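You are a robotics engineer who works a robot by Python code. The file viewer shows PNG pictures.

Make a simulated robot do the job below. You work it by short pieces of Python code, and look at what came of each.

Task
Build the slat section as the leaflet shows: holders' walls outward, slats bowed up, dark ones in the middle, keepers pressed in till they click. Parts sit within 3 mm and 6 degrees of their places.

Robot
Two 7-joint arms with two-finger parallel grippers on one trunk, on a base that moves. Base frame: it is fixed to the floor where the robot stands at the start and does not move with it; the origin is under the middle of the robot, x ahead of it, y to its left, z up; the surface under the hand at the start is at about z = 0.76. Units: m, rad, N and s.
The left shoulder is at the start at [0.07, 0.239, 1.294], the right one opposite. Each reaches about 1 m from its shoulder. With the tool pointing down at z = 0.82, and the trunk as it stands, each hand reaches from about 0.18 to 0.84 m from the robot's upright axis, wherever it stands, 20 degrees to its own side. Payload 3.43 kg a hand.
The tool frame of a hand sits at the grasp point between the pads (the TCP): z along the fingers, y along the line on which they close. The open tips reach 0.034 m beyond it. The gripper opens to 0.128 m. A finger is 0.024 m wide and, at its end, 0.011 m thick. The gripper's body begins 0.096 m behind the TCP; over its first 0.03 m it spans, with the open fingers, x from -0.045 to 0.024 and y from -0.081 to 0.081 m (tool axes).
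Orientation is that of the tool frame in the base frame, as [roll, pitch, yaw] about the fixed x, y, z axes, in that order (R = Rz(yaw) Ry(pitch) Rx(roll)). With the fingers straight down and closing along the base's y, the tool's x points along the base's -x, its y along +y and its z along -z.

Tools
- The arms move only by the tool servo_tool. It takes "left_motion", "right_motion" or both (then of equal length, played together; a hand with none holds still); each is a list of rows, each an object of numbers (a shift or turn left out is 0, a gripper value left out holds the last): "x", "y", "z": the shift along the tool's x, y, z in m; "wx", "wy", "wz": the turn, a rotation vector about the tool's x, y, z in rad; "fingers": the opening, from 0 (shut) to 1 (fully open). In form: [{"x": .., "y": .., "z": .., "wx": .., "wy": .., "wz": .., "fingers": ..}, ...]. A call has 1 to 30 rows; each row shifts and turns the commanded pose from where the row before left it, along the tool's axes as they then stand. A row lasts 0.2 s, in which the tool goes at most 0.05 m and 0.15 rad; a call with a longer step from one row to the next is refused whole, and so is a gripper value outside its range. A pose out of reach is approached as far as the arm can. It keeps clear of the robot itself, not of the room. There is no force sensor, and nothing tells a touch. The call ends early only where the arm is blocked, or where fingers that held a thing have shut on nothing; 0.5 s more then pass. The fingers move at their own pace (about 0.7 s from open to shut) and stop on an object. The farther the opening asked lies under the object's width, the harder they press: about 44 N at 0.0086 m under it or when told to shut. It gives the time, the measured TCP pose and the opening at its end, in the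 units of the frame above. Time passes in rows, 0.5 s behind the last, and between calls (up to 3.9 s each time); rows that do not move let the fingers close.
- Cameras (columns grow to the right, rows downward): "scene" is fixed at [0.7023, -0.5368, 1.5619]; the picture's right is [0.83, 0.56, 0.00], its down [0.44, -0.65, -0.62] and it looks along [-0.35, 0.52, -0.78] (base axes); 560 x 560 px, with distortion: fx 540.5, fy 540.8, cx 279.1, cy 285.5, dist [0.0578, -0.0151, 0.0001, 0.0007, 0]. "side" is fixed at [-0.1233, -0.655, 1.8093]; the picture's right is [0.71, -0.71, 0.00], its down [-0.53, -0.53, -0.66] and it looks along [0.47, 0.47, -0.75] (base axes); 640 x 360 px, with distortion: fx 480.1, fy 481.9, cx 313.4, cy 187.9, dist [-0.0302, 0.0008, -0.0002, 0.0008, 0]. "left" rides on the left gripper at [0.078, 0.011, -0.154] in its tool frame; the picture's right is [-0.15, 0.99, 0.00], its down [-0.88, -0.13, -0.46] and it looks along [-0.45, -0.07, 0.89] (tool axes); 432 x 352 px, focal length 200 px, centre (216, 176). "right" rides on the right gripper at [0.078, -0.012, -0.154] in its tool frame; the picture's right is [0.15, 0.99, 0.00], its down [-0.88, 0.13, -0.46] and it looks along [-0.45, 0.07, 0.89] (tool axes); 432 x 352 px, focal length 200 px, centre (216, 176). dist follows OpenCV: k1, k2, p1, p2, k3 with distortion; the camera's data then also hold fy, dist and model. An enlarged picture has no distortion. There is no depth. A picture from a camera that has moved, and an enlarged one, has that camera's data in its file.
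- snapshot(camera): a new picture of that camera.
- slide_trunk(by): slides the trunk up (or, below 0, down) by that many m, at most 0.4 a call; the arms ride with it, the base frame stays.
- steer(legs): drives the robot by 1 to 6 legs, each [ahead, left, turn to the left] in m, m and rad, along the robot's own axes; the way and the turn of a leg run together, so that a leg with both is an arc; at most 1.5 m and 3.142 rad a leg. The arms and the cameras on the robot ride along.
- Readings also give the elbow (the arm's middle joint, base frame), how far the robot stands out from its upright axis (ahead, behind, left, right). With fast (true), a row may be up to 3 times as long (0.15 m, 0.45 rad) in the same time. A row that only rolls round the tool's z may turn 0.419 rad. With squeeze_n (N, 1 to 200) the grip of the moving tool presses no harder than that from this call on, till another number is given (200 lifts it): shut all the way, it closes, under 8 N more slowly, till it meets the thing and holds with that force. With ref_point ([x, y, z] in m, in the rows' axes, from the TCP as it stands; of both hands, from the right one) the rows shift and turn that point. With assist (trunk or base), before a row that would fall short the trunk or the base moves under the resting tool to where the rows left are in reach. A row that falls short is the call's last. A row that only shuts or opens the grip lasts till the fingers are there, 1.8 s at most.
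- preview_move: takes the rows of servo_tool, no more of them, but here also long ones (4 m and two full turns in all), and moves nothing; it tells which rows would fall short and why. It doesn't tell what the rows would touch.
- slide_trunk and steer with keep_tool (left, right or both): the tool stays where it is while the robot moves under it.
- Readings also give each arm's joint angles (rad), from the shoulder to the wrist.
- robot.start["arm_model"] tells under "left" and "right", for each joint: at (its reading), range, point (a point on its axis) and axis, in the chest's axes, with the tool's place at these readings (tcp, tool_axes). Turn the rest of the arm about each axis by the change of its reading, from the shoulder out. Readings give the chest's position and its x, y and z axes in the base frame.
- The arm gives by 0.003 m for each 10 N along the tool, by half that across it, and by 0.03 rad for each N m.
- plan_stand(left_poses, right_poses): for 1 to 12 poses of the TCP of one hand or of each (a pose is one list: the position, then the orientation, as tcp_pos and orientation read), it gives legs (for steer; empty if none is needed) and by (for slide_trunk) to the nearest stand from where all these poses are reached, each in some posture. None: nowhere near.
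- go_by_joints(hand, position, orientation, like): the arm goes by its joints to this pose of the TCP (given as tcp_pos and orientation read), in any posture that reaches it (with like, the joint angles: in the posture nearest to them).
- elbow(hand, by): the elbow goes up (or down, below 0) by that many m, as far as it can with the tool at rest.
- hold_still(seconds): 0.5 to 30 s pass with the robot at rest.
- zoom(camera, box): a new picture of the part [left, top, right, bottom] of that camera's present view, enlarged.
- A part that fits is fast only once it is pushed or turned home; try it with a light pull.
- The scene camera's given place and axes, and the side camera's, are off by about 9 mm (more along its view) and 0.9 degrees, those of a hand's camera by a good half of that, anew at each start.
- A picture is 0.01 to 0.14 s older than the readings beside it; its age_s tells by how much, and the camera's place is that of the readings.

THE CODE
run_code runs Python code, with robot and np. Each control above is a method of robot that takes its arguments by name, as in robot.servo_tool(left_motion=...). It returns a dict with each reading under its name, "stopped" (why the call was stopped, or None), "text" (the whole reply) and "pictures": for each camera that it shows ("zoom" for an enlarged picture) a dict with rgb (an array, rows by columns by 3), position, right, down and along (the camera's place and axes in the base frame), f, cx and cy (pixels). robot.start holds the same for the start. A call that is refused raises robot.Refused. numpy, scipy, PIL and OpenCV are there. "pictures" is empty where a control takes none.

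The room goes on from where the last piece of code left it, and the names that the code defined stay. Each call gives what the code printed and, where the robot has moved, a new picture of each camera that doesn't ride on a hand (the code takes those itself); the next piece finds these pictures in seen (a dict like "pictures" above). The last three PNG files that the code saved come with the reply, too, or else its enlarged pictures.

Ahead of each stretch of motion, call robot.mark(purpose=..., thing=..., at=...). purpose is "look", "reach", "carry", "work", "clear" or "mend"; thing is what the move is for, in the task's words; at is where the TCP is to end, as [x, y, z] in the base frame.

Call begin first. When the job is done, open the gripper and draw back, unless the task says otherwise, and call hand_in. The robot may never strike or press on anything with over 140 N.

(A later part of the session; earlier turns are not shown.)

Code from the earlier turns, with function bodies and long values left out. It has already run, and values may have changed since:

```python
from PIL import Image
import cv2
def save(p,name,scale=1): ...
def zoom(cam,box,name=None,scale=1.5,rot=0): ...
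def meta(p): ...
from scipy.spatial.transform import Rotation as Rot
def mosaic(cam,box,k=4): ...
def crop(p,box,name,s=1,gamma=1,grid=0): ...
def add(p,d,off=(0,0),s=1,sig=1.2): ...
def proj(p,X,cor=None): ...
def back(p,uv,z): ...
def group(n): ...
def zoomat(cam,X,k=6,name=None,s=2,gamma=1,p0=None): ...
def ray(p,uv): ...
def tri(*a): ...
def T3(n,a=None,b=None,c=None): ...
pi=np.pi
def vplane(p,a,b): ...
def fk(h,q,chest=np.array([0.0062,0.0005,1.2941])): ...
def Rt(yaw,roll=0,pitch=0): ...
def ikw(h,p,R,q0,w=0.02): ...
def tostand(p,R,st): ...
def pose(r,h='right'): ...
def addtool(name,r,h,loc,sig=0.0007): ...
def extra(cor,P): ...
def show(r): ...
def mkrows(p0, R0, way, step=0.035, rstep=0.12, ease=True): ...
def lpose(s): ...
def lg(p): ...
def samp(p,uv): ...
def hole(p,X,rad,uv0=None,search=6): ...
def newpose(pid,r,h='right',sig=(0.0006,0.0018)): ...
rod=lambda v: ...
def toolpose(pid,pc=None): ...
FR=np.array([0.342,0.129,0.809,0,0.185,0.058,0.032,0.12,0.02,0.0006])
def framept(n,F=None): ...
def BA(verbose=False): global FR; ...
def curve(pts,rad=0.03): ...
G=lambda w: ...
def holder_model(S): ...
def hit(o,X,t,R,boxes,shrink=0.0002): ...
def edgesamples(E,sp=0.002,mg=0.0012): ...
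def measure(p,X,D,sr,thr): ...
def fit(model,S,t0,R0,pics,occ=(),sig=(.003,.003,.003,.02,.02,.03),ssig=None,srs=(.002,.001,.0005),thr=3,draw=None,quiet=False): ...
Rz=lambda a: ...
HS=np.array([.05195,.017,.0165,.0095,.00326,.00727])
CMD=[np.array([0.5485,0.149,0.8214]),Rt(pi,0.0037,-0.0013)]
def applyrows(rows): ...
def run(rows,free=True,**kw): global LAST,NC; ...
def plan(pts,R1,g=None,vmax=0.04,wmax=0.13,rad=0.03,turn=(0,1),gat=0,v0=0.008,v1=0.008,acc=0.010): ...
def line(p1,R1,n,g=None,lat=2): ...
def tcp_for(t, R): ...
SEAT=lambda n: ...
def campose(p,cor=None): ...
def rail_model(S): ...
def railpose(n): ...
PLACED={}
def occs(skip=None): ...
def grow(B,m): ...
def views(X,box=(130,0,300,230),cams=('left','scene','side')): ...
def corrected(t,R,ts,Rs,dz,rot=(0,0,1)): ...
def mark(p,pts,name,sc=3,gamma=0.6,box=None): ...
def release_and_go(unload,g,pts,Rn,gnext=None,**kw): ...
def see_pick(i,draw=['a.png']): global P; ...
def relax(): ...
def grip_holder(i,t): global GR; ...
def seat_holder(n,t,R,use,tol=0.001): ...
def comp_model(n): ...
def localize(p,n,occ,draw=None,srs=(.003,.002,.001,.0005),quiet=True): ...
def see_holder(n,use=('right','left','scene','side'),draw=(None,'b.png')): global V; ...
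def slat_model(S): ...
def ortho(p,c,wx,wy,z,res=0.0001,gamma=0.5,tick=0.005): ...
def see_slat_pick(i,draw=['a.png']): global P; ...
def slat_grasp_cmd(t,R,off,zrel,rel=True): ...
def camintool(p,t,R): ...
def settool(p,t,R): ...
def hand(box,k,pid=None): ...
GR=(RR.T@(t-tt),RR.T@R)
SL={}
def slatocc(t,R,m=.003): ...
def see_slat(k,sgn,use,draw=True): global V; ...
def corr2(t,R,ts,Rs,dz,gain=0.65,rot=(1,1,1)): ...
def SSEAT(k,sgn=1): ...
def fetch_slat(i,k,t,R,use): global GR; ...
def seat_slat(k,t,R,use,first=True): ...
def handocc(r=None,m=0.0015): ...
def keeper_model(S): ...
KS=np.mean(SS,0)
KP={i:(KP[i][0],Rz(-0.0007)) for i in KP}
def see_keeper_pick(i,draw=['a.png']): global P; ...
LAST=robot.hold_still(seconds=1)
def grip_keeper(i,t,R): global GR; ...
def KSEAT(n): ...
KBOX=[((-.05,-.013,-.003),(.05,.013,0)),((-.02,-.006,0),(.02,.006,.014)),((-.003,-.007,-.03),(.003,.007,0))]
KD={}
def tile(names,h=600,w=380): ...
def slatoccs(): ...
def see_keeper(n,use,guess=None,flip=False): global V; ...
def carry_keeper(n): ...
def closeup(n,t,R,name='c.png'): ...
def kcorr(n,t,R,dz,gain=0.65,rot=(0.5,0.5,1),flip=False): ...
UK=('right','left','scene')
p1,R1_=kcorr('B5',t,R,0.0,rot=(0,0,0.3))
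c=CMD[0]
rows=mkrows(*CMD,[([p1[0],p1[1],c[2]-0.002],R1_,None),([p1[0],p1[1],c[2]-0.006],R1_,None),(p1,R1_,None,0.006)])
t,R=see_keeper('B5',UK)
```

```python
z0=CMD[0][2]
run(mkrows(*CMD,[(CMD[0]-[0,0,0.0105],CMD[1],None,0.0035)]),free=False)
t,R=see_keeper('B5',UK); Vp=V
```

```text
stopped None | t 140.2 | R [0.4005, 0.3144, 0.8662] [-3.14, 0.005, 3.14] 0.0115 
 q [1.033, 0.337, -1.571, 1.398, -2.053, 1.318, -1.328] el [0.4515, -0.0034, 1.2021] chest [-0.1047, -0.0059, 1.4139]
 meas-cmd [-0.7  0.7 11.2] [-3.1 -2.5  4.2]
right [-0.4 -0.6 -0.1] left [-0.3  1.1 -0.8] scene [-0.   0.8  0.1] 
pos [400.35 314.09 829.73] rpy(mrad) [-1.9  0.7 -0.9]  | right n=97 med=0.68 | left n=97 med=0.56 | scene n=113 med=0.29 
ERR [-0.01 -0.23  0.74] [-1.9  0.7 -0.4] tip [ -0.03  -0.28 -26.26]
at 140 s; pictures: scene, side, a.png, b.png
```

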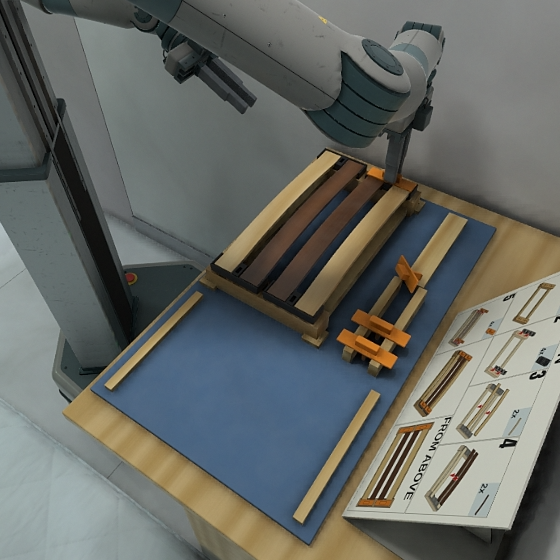

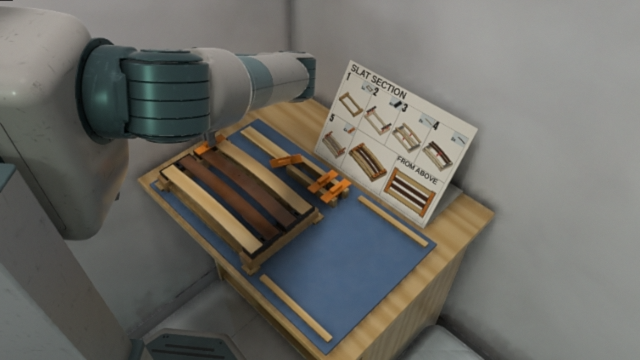

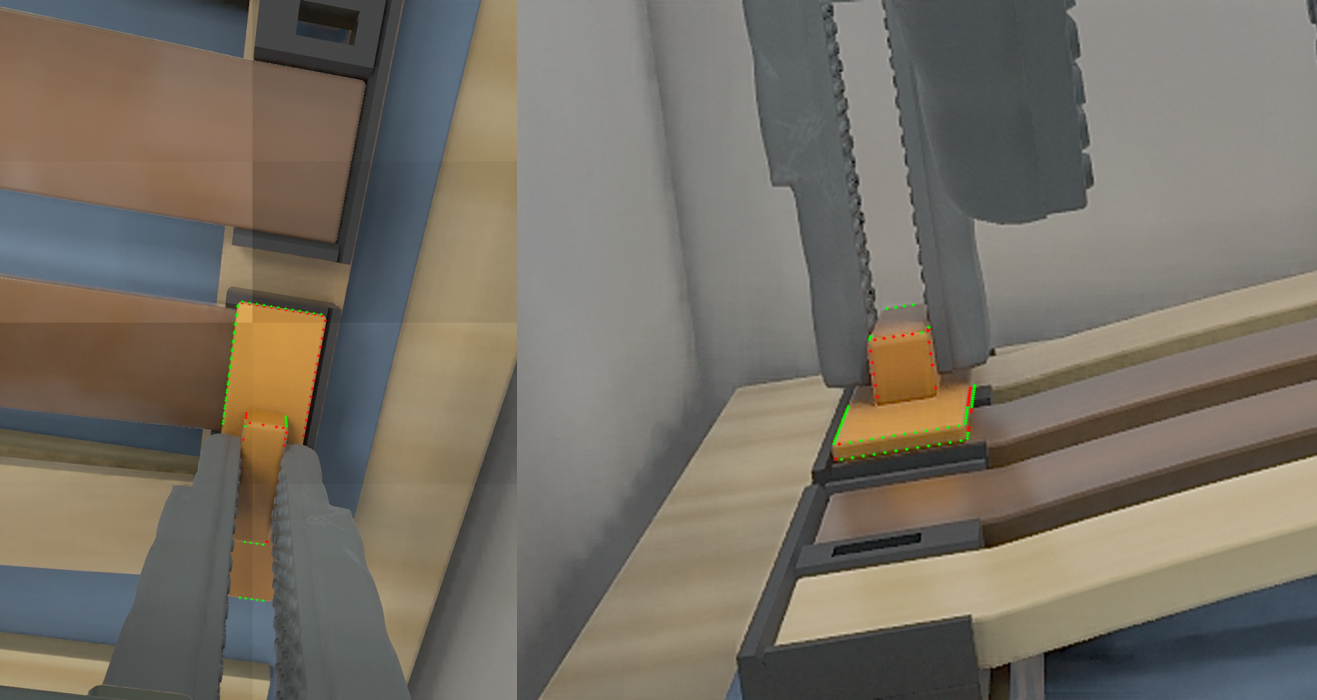

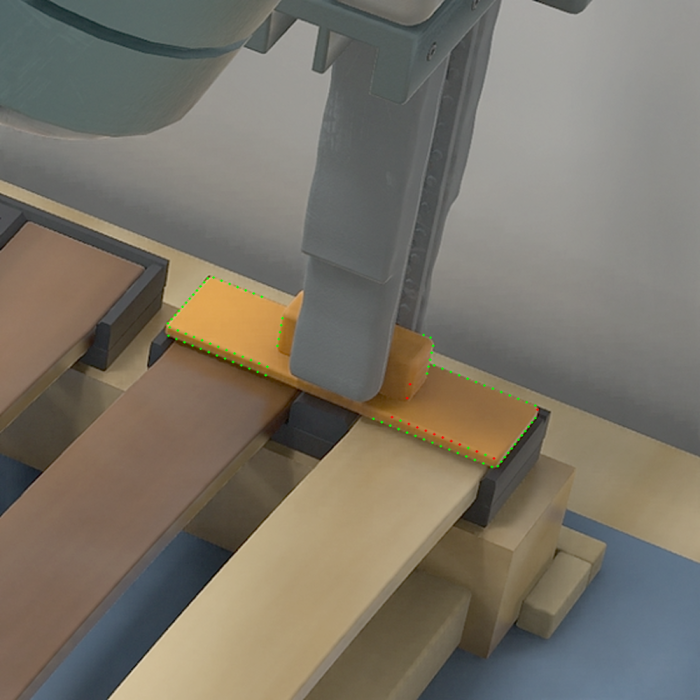

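```python
c=CMD[0]
run(mkrows(*CMD,[([c[0],c[1],z0],CMD[1],None,0.006),([c[0],c[1],z0+0.0037],CMD[1],None,0.002)]),free=False)
t,R=see_keeper('B5',UK)
def cmp(pa,pb,n,name='c.png'):
    ims=[]
    for p in(pa,pb):
        q={k:v for k,v in p.items() if k!='_loc'}; u=np.round(proj(q,KSEAT(n)[0])).astype(int)
        im=p['rgb'][max(0,u[1]-80):u[1]+200,max(0,u[0]-190):u[0]+210]; ims.append(cv2.resize((255*(im/255.)**0.6).astype(np.uint8),None,fx=2,fy=2,interpolation=cv2.INTER_CUBIC))
    h=min(i.shape[0] for i in ims); Image.fromarray(np.hstack([i[:h] for i in ims])).save(name)
cmp(Vp['scene'],V['scene'],'B5')
```

```text
stopped None | t 141.2 | R [0.4005, 0.3143, 0.8662] [3.141, 0.004, 3.14] 0.0115 
 q [1.035, 0.346, -1.573, 1.417, -2.056, 1.321, -1.314] el [0.4507, -0.0088, 1.2017] chest [-0.1, -0.0029, 1.4137]
 meas-cmd [-0.7  0.6 -3. ] [-0.9 -1.5  4.2]
right [-0.5 -0.6  0.2] left [-0.4  0.1 -0.6] scene [-0.   0.8  0.1] 
pos [400.34 314.09 829.72] rpy(mrad) [-1.   1.  -0.8]  | right n=96 med=0.57 | left n=95 med=0.52 | scene n=113 med=0.32 
ERR [-0.02 -0.23  0.73] [-1.   1.  -0.4] tip [ -0.05  -0.25 -26.27]
at 141 s; pictures: scene, side, a.png, b.png, c.png
```

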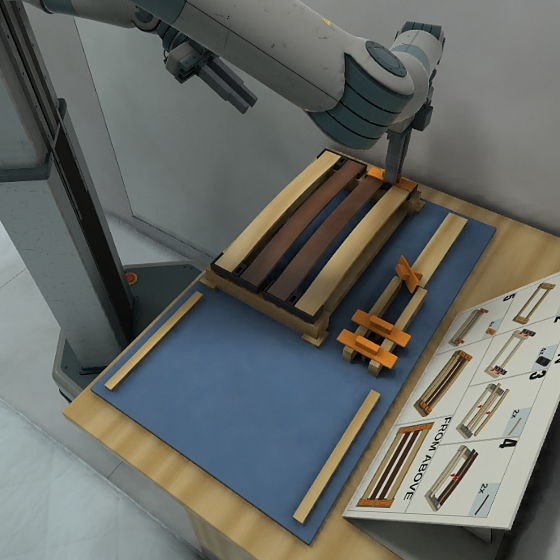

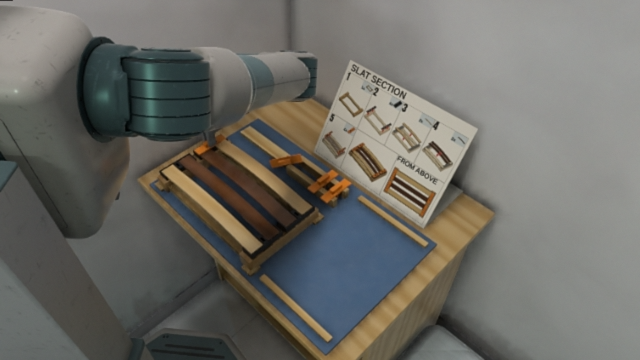

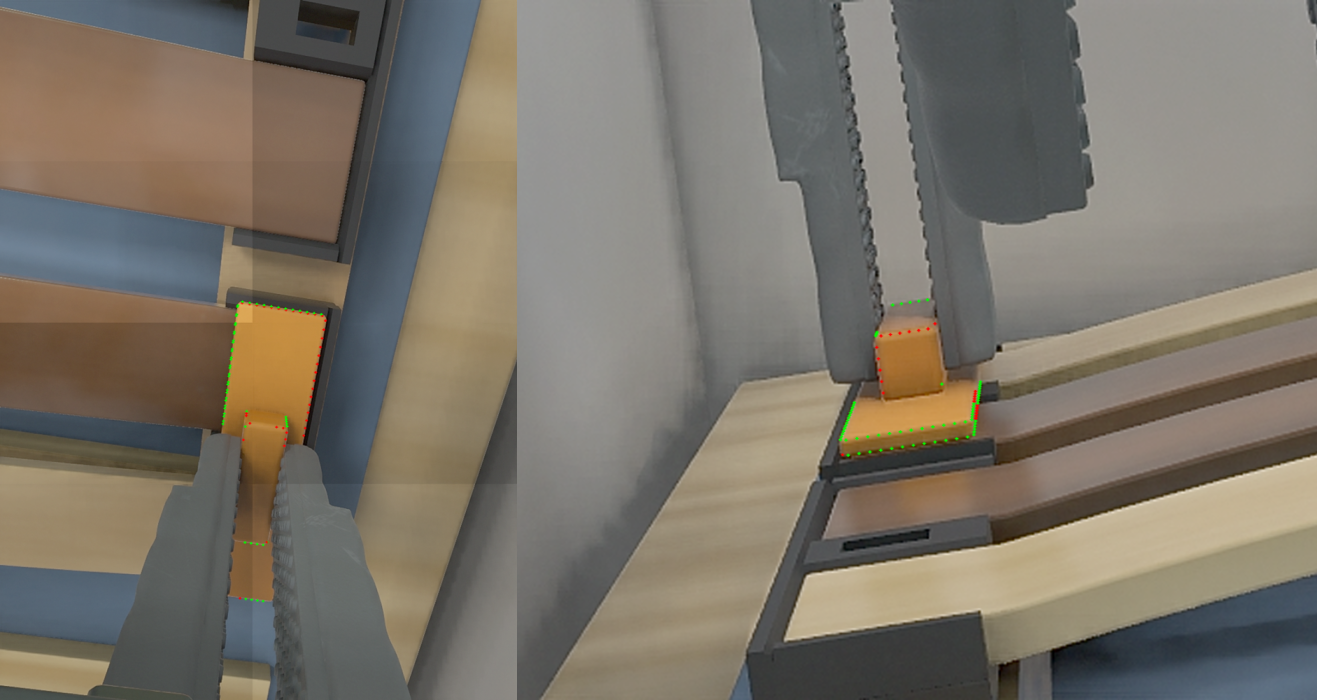

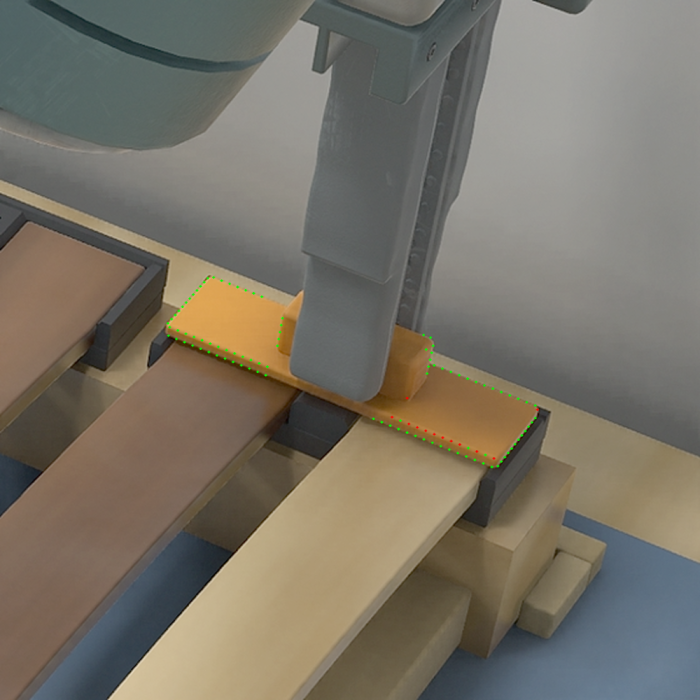

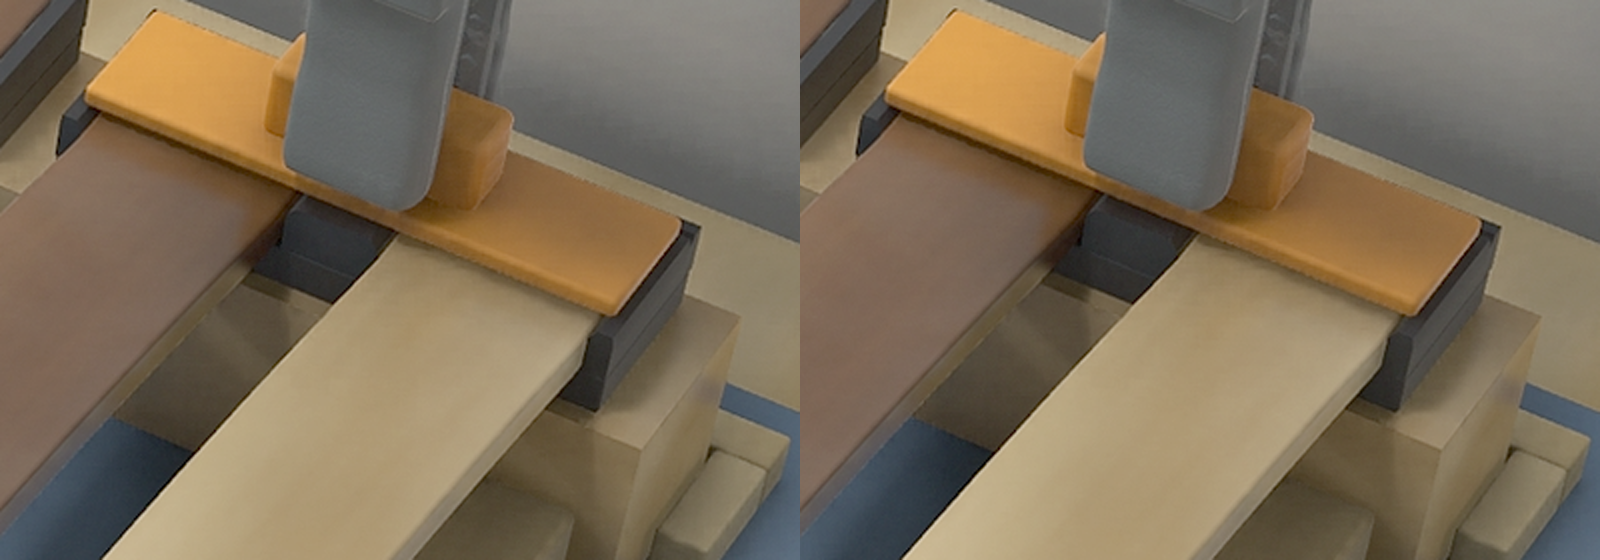

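```python
print(LAST['chest axes'])
run([{'z':-0.002}],free=False); print(LAST['chest axes'])
t,R=see_keeper('B5',UK); cmp(Vp['scene'],V['scene'],'B5')
```

```text
[[0.7713, 0.6365, -0.0024], [-0.6365, 0.7713, -0.0003], [0.0017, 0.0017, 1.0]]
stopped None | t 141.8 | R [0.4008, 0.3136, 0.87] [3.138, 0.001, 3.139] 0.0115 
 q [1.037, 0.347, -1.573, 1.426, -2.058, 1.321, -1.311] el [0.4513, -0.0079, 1.2051] chest [-0.0995, -0.0029, 1.4139]
 meas-cmd [-0.4 -0.1 -1.2] [2.1 1.5 3.2]
[[0.7715, 0.6362, -0.0026], [-0.6362, 0.7715, -0.0001], [0.002, 0.0017, 1.0]]
right [-0.3 -1.   3.6] left [-0.3  1.4 -1.4] scene [-0.6  2.5  0.1] 
pos [400.16 313.83 829.87] rpy(mrad) [ 5.  -1.7 -2.1]  | right n=99 med=0.51 | left n=76 med=0.49 | scene n=126 med=0.45 
ERR [-0.2  -0.48  0.87] [ 5.  -1.7 -1.7] tip [ -0.15  -0.33 -26.13]
at 142 s; pictures: scene, side, a.png, b.png, c.png
```

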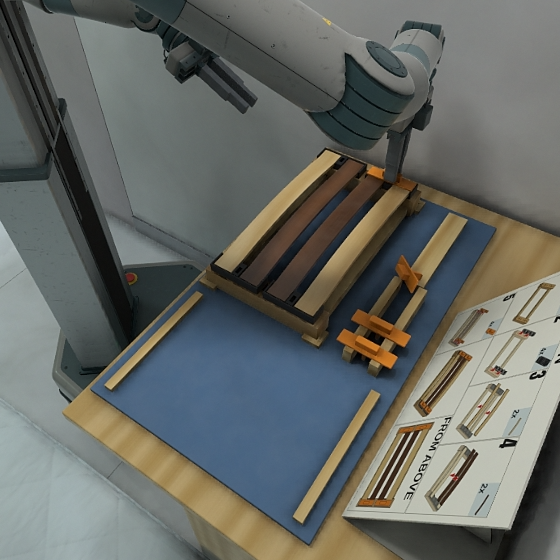

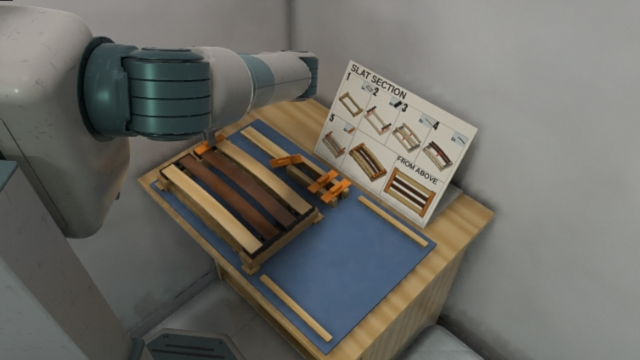

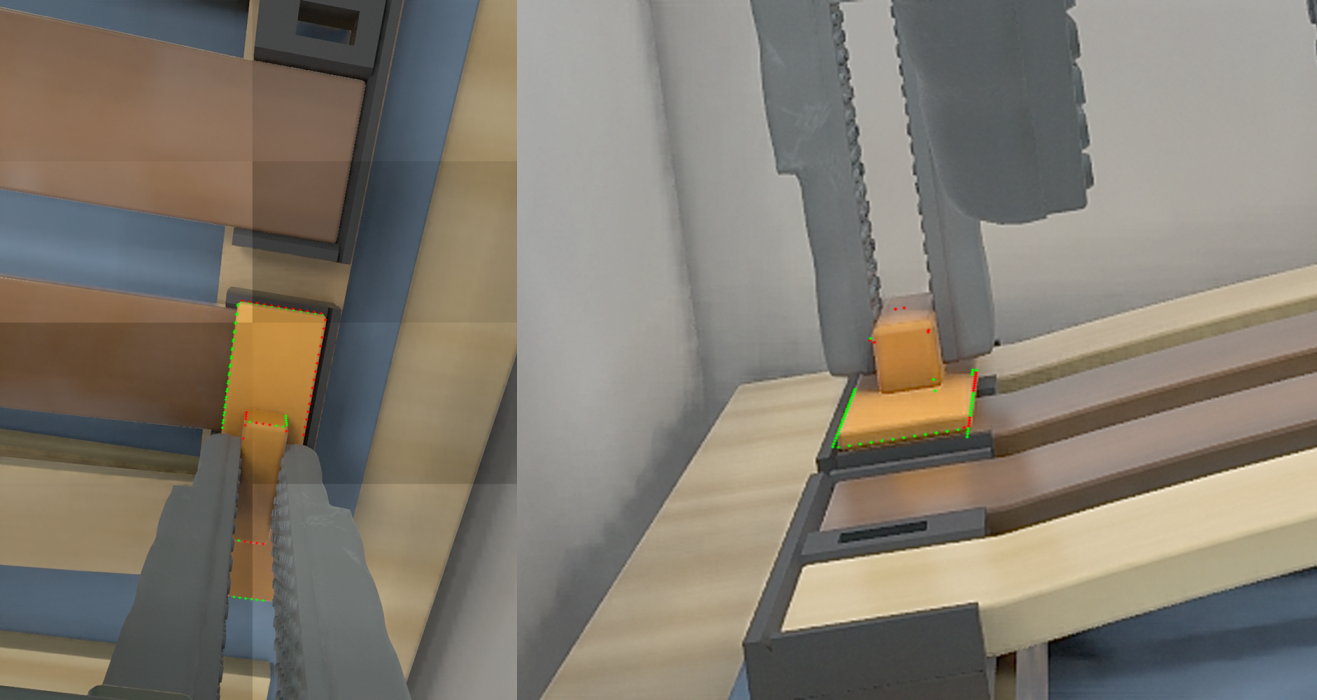

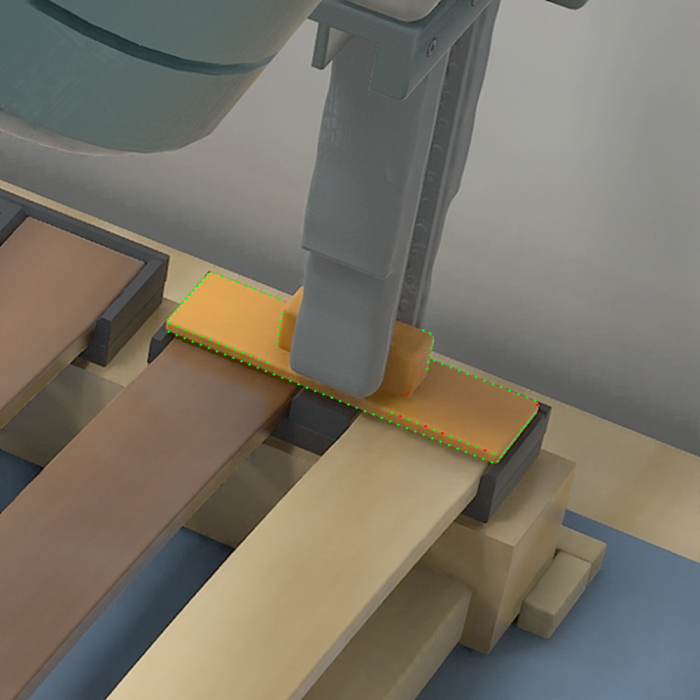

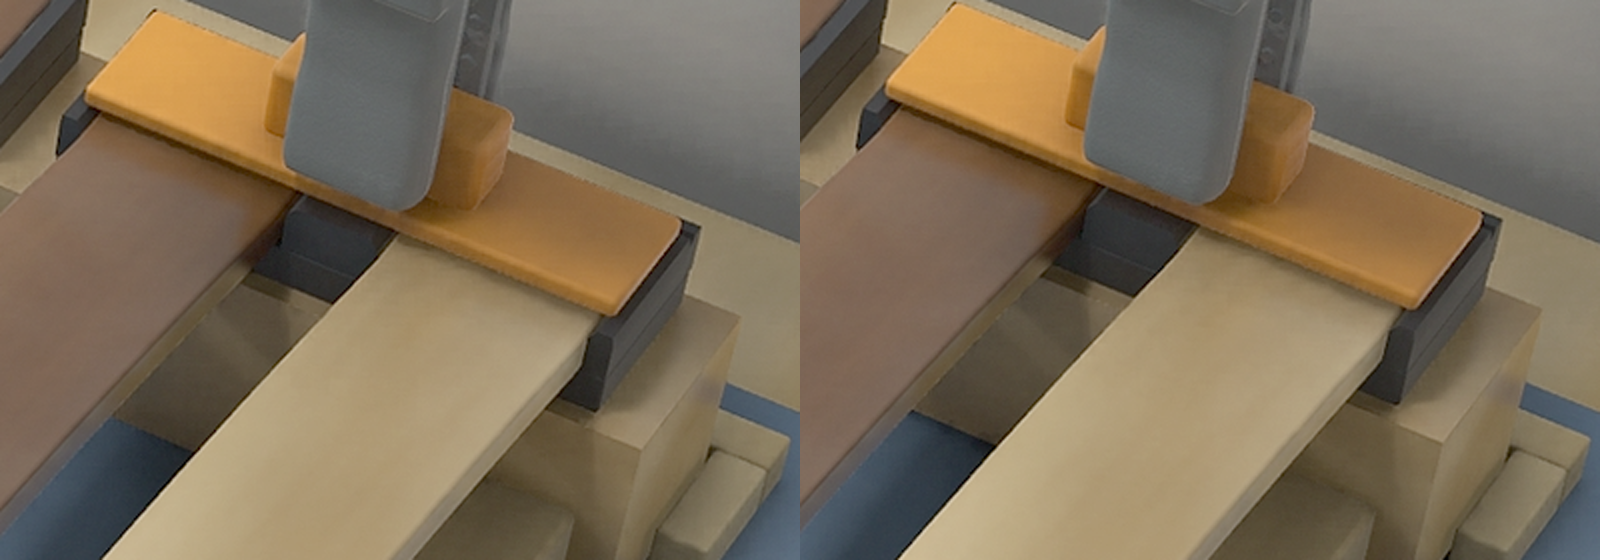

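```python
KD['B5']=1
def KSEAT(n): return framept(n)+[0,0,0.0202],Rz(FR[3])
def leave_keeper(z0,pts,Rn,gnext,new='keeper',**kw):
    c=CMD[0]
    robot.mark(purpose='clear',thing='keeper',at=[float(c[0]),float(c[1]),float(pts[0][2])])
    run(mkrows(*CMD,[([c[0],c[1],z0-0.001],CMD[1],None,0.0035)])+[{'fingers':G(0.024)}],free=False)
    if new: robot.mark(purpose=kw.pop('purpose','reach'),thing=new,at=[float(v) for v in pts[-1]])
    rows=plan(pts,Rn,gnext,**kw); print(len(rows),'rows'); return run(rows)
c=CMD[0]; g=KP[2][0]
leave_keeper(z0,[[c[0],c[1],0.903],[g[0],g[1],0.897],[g[0],g[1],0.868]],Rt(pi),None,rad=0.016,v0=0.005,v1=0.004,acc=0.008)
t,R=see_keeper_pick(2)
```

```text
stopped None | t 142.8 | R [0.3999, 0.3154, 0.8644] [3.141, 0.002, -3.142] 0.0237 
 q [1.031, 0.339, -1.574, 1.405, -2.056, 1.316, -1.319] el [0.4497, -0.0048, 1.2005] chest [-0.1003, -0.0031, 1.4141]
 meas-cmd [-1.3  1.7 -0.1] [-0.9  0.5  5.4]
15 rows
stopped None | t 147.0 | R [0.5477, -0.0107, 0.868] [3.141, 0.0, -3.142] 0.0237 
 q [0.941, 1.052, -1.564, 1.712, -1.991, 1.091, -1.688] el [0.4798, -0.2946, 1.2717] chest [-0.1001, -0.0061, 1.4144]
 meas-cmd [0.3 0.2 0. ] [ 0.6 -0.  -0.4]
pos [547.23 -12.22 805.79] rpy(mrad) [-0.6  0.7  3.2]  | right n=161 med=0.49 
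in tool [ 0.47 -1.55 62.2 ]
at 147 s; pictures: scene, side, a.png
```

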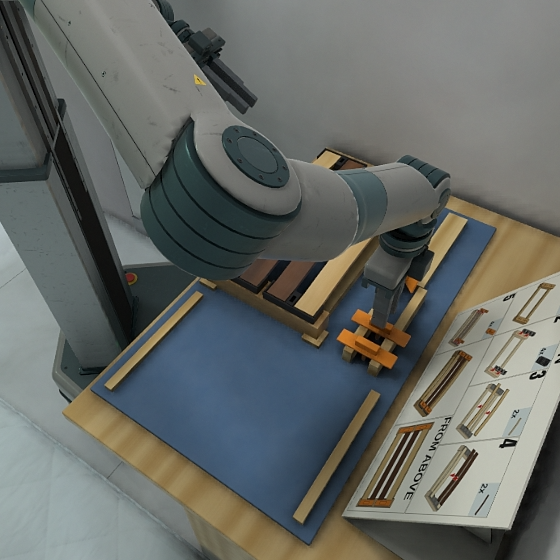

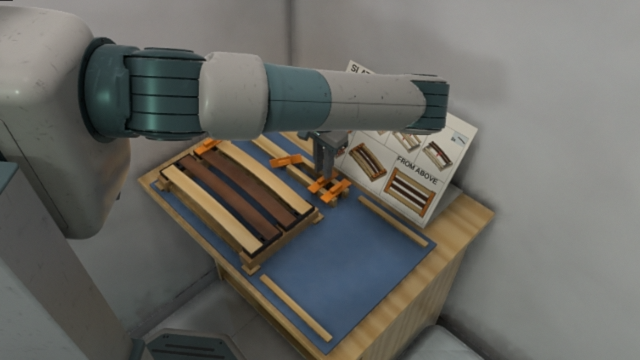

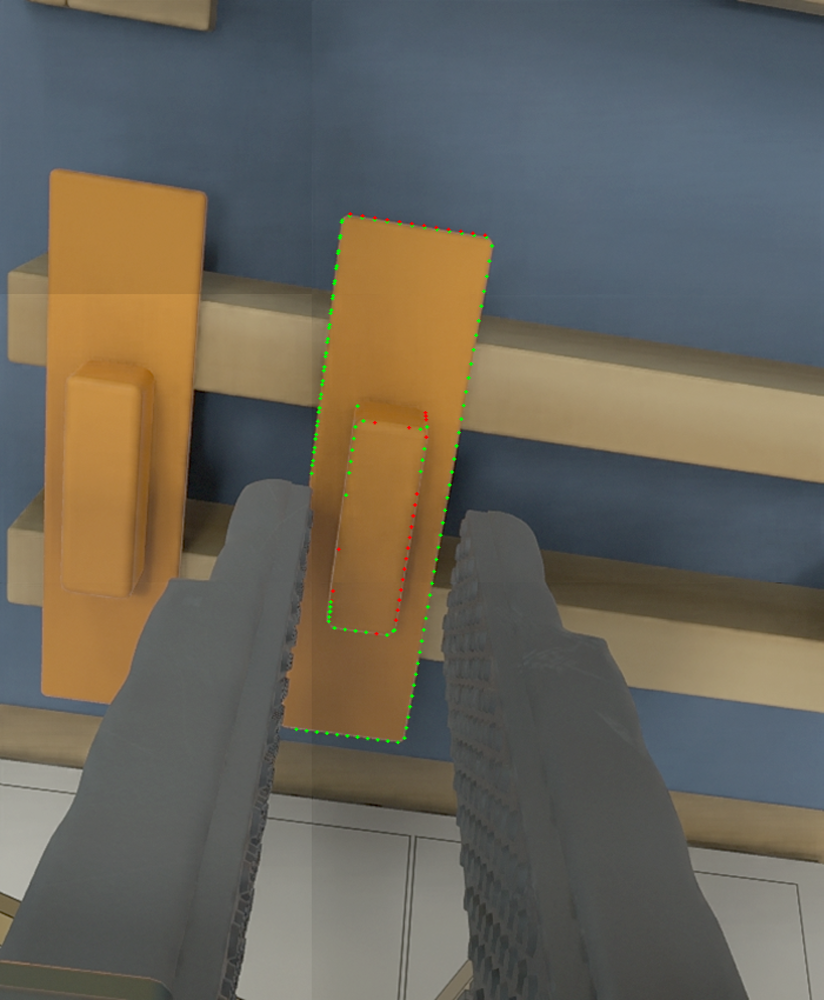

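```python
UK=('right','left','side')
if grip_keeper(2,t,R) and carry_keeper('B2'):
    t,R=see_keeper('B2',UK); closeup('B2',t,R)
```

```text
stopped None | t 148.1 | R [0.5463, -0.0098, 0.8413] [3.141, 0.0, -3.142] 0.0237 
 q [0.906, 1.019, -1.571, 1.653, -2.007, 1.049, -1.698] el [0.4775, -0.2879, 1.2586] chest [-0.1001, -0.006, 1.4144]
 meas-cmd [-0.9  1.5  0.1] [ 0.5 -0.  -0.3]
pos [546.2  -11.97 805.54] rpy(mrad) [0.3 0.6 2.3]  | right n=168 med=0.58 
in tool [ 0.1  -2.19 35.76]
stopped None | t 148.7 | R [0.5462, -0.0097, 0.8414] [3.141, 0.0, -3.142] 0.0116 
 q [0.906, 1.019, -1.571, 1.653, -2.007, 1.051, -1.7] el [0.4783, -0.2876, 1.2575] chest [-0.1003, -0.006, 1.4144]
 meas-cmd [-1.   1.6  0.2] [ 0.5 -0.  -0.3]
pos [546.11 -10.46 805.67] rpy(mrad) [ 0.   0.1 -1.2]  | right n=113 med=0.47 
in tool [ 0.09 -0.78 35.73]
17 every row is in reach
stopped None | t 153.4 | R [0.2834, 0.3159, 0.8995] [3.141, 0.0, -3.142] 0.0116 
 q [1.011, 0.272, -1.587, 1.67, -2.128, 1.466, -1.018] el [0.4326, 0.0154, 1.1911] chest [-0.1006, -0.0051, 1.415]
 meas-cmd [-0.9  0.8  0.1] [ 0.   0.1 -0.8]
right [-0.1 -0.8  0.3] left [-1.3 -0.  -0.5] side [-0.1  0.7  0. ] 
pos [283.07 315.96 863.83] rpy(mrad) [ 8.3 -5.3 -6.5]  | right n=96 med=0.49 | left n=104 med=0.25 | side n=137 med=0.62 
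ERR [-1.15  1.59 34.14] [ 8.3 -5.3 -6.1] tip [-0.99  1.84  7.14]
at 153 s; pictures: scene, side, a.png, b.png, c.png
```

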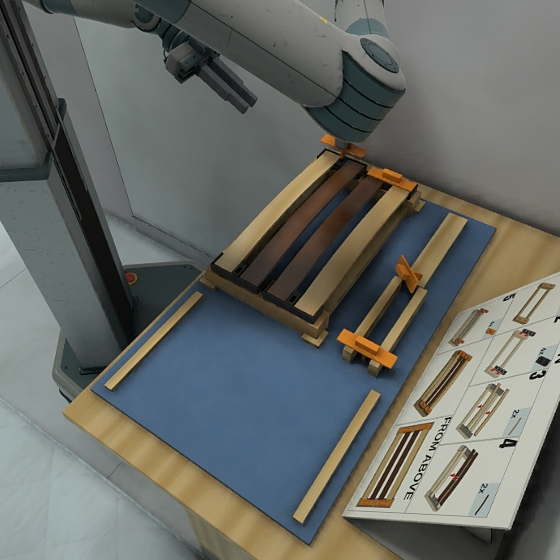

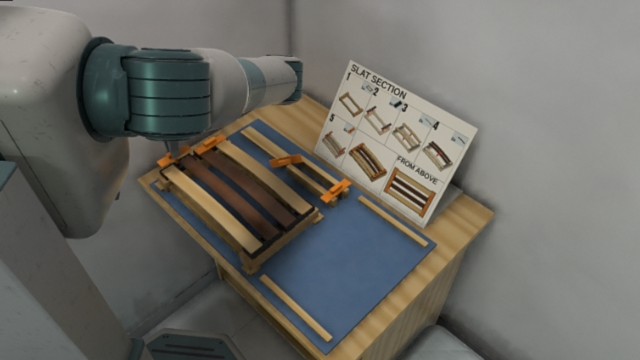

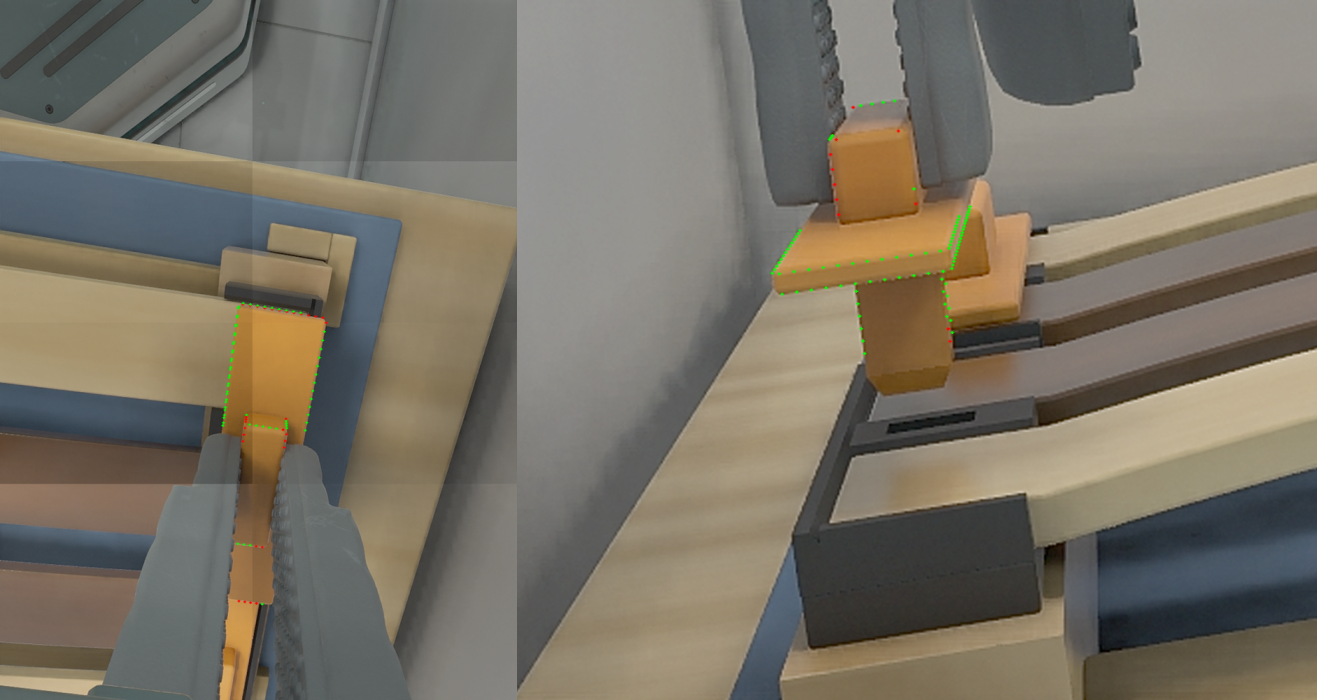

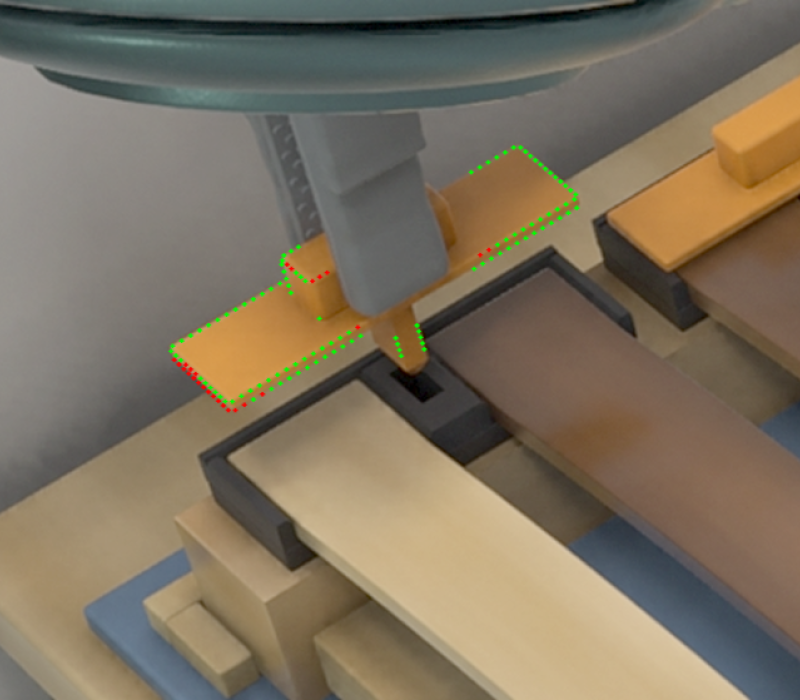

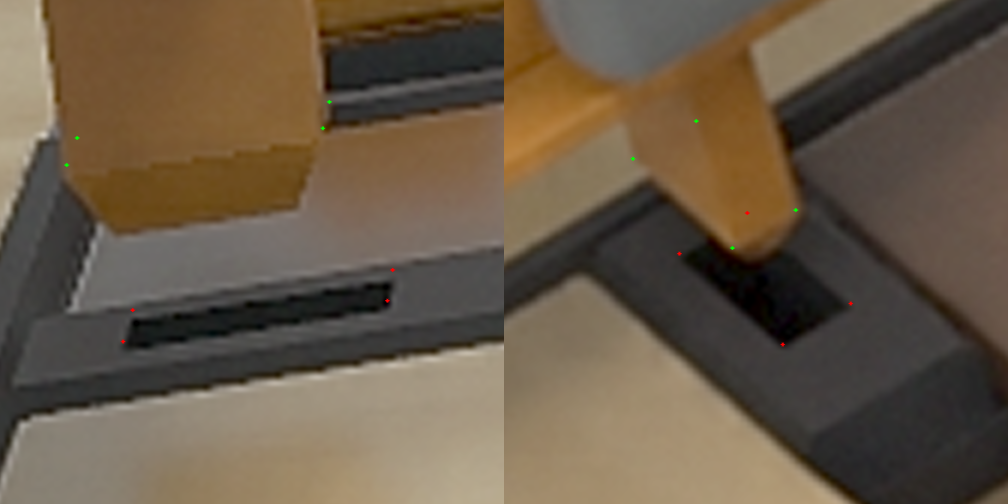

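```python
def tiperr(n,t,R): return (t+R@[0,0,-.025]-KSEAT(n)[0])[:2]
def press_keeper(n,t,R,use):
    global z0,Vp
    p1,R1_=kcorr(n,t,R,0.0,rot=(0,0,0.3)); z0=p1[2]
    robot.mark(purpose='work',thing='keeper',at=p1.tolist())
    c=CMD[0]; run(mkrows(*CMD,[([p1[0],p1[1],c[2]-0.0015],R1_,None),([p1[0],p1[1],c[2]-0.005],R1_,None),([p1[0],p1[1],c[2]-0.011],R1_,None)]),free=False)
    if LAST['right_tcp_pos'][2]-CMD[0][2]<0.004 and not LAST['stopped']:
        run(mkrows(*CMD,[(p1,R1_,None,0.0065),(p1-[0,0,0.011],R1_,None,0.004)])+[{}],free=False)
    t,R=see_keeper(n,use); Vp=V; return t,R
p1,R1_=kcorr('B2',t,R,0.0298); run(line(p1,R1_,2,lat=2),free=False)
t,R=see_keeper('B2',UK); closeup('B2',t,R)
if np.abs(tiperr('B2',t,R)).max()<0.001: t,R=press_keeper('B2',t,R,UK)
```

```text
stopped None | t 154.0 | R [0.2839, 0.3134, 0.8958] [-3.14, 0.001, -3.136] 0.0116 
 q [1.007, 0.274, -1.592, 1.667, -2.131, 1.459, -1.028] el [0.4308, 0.014, 1.1858] chest [-0.1005, -0.0052, 1.415]
 meas-cmd [-1.1 -0.9  0.7] [ 0.5 -2.7  1.4]
right [ 0.3 -1.4  0.6] left [-1.2  0.  -0.5] side [-0.1  0.6  0. ] 
pos [283.47 313.9  859.45] rpy(mrad) [ 5.8 -4.8  1.5]  | right n=101 med=0.70 | left n=100 med=0.29 | side n=136 med=0.42 
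ERR [-0.75 -0.47 29.75] [ 5.8 -4.8  1.9] tip [-0.61 -0.29  2.76]
stopped None | t 155.0 | R [0.2855, 0.314, 0.884] [-3.14, -0.001, -3.136] 0.0116 
 q [0.995, 0.272, -1.599, 1.642, -2.142, 1.44, -1.042] el [0.431, 0.0132, 1.1825] chest [-0.1006, -0.0051, 1.415]
 meas-cmd [ 0.1 -0.5 -0.1] [ 0.5 -0.7  1.8]
stopped None | t 156.5 | R [0.2843, 0.3137, 0.8669] [-3.136, -0.003, -3.135] 0.0116 
 q [0.976, 0.257, -1.611, 1.588, -2.152, 1.407, -1.066] el [0.4257, 0.0191, 1.1766] chest [-0.1032, -0.0075, 1.4144]
 meas-cmd [-1.1 -0.8 12.6] [-3.5  1.3  2.8]
right [ 0.  -1.5  1.1] left [-0.5  0.4 -0.9] side [ 0.1  0.5 -0. ] 
pos [284.   314.28 829.96] rpy(mrad) [ 0.9 -2.7  5. ]  | right n=99 med=0.62 | left n=92 med=0.74 | side n=120 med=0.57 
ERR [-0.23 -0.09  0.27] [ 0.9 -2.7  5.5] tip [ -0.15  -0.06 -26.73]
at 157 s; pictures: scene, side, c.png, a.png, b.png
```

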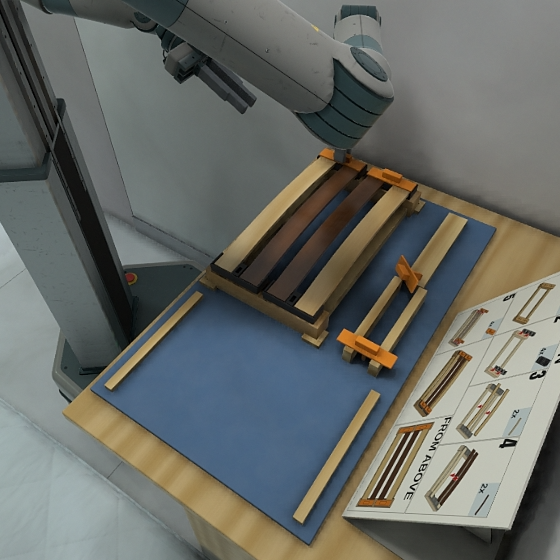

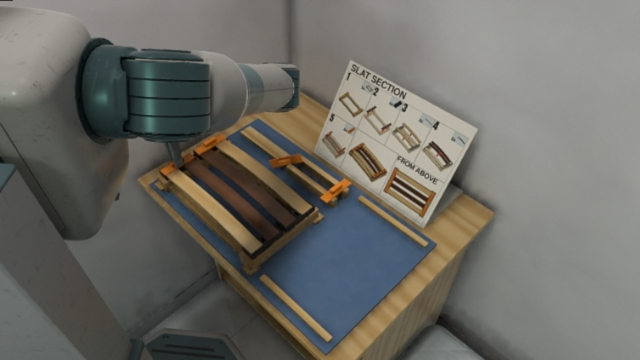

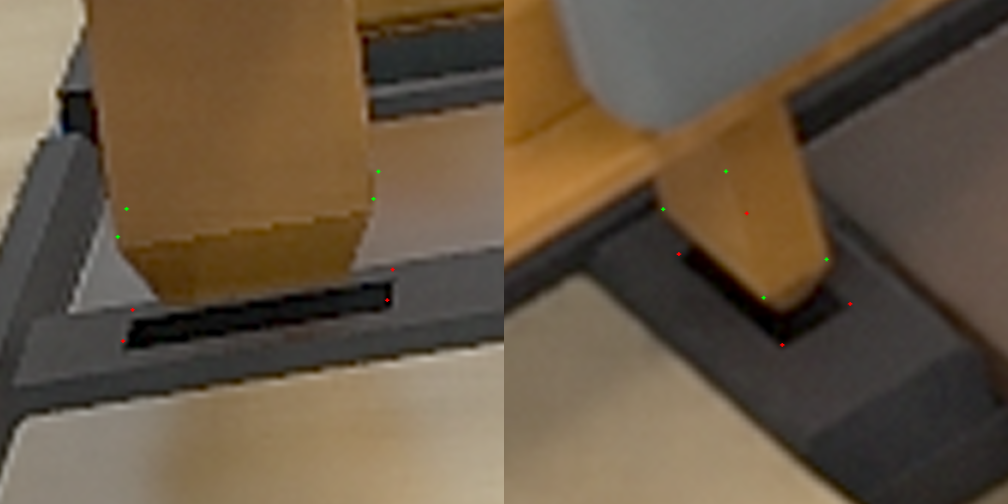

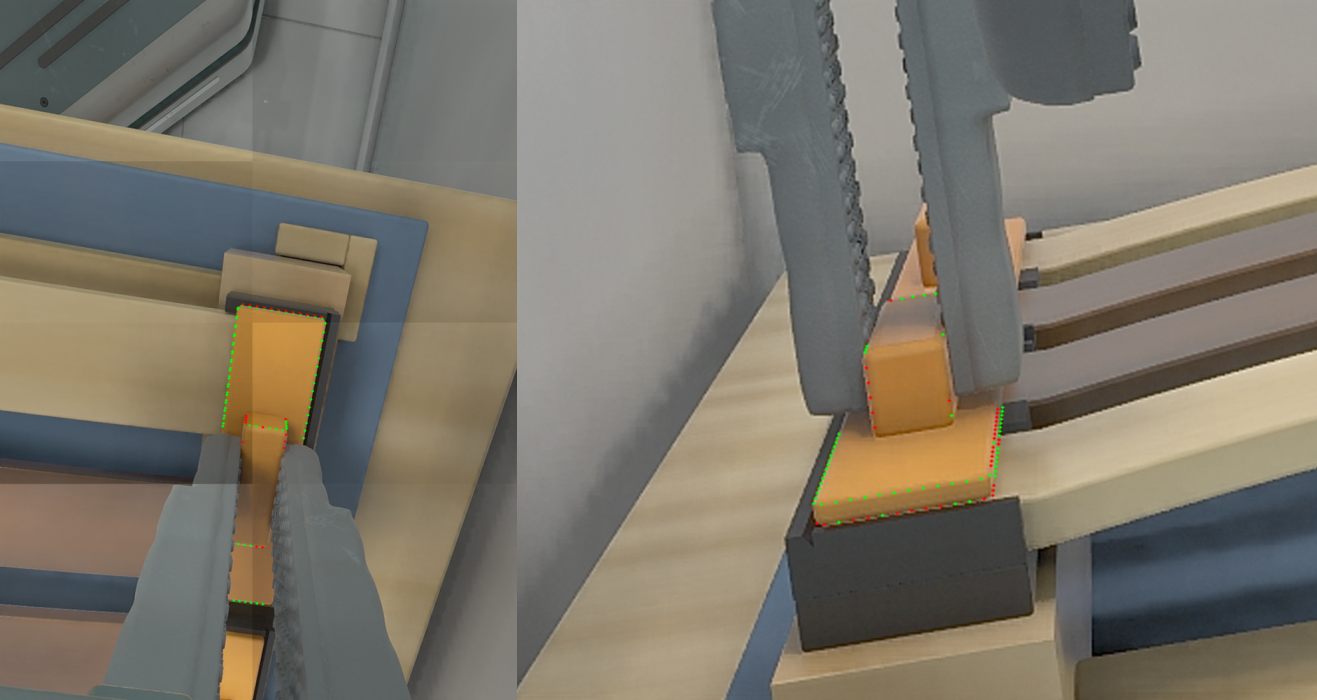

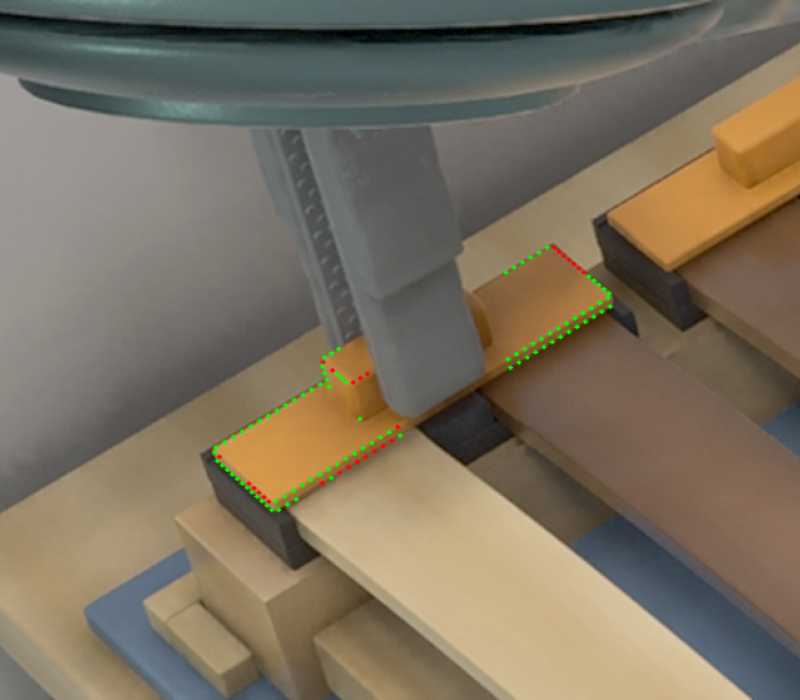

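```python
import inspect
c=CMD[0].copy()
print(c,z0,LAST['right_tcp_pos'])
robot.mark(purpose='work',thing='keeper',at=[float(c[0]),float(c[1]),float(z0+0.006)])
run(mkrows(*CMD,[([c[0],c[1],z0],CMD[1],None,0.006),([c[0],c[1],z0+0.006],CMD[1],None,0.002)]),free=False)
t,R=see_keeper('B2',UK); cmp(Vp['side'],V['side'],'B2'); cmp(Vp['left'],V['left'],'B2','d.png')
```

```text
[0.28540633 0.31450549 0.85434184] 0.8653418398390503 [0.2843, 0.3137, 0.8669]
stopped None | t 158.0 | R [0.2853, 0.3146, 0.8685] [3.14, -0.002, -3.136] 0.0116 
 q [0.977, 0.267, -1.611, 1.614, -2.159, 1.412, -1.049] el [0.423, 0.0139, 1.1768] chest [-0.1009, -0.0041, 1.4145]
 meas-cmd [-0.1  0.1 -2.8] [3.7 0.3 1.8]
right [ 1.1 -0.2  1.7] left [-0.1  1.7  2.1] side [2.  2.4 0. ] 
pos [284.06 313.95 830.45] rpy(mrad) [ 8.1 -8.3  2.3]  | right n=114 med=0.47 | left n=115 med=0.80 | side n=119 med=0.45 
ERR [-0.16 -0.41  0.76] [ 8.1 -8.3  2.7] tip [  0.08  -0.17 -26.24]
at 158 s; pictures: scene, side, b.png, c.png, d.png
```

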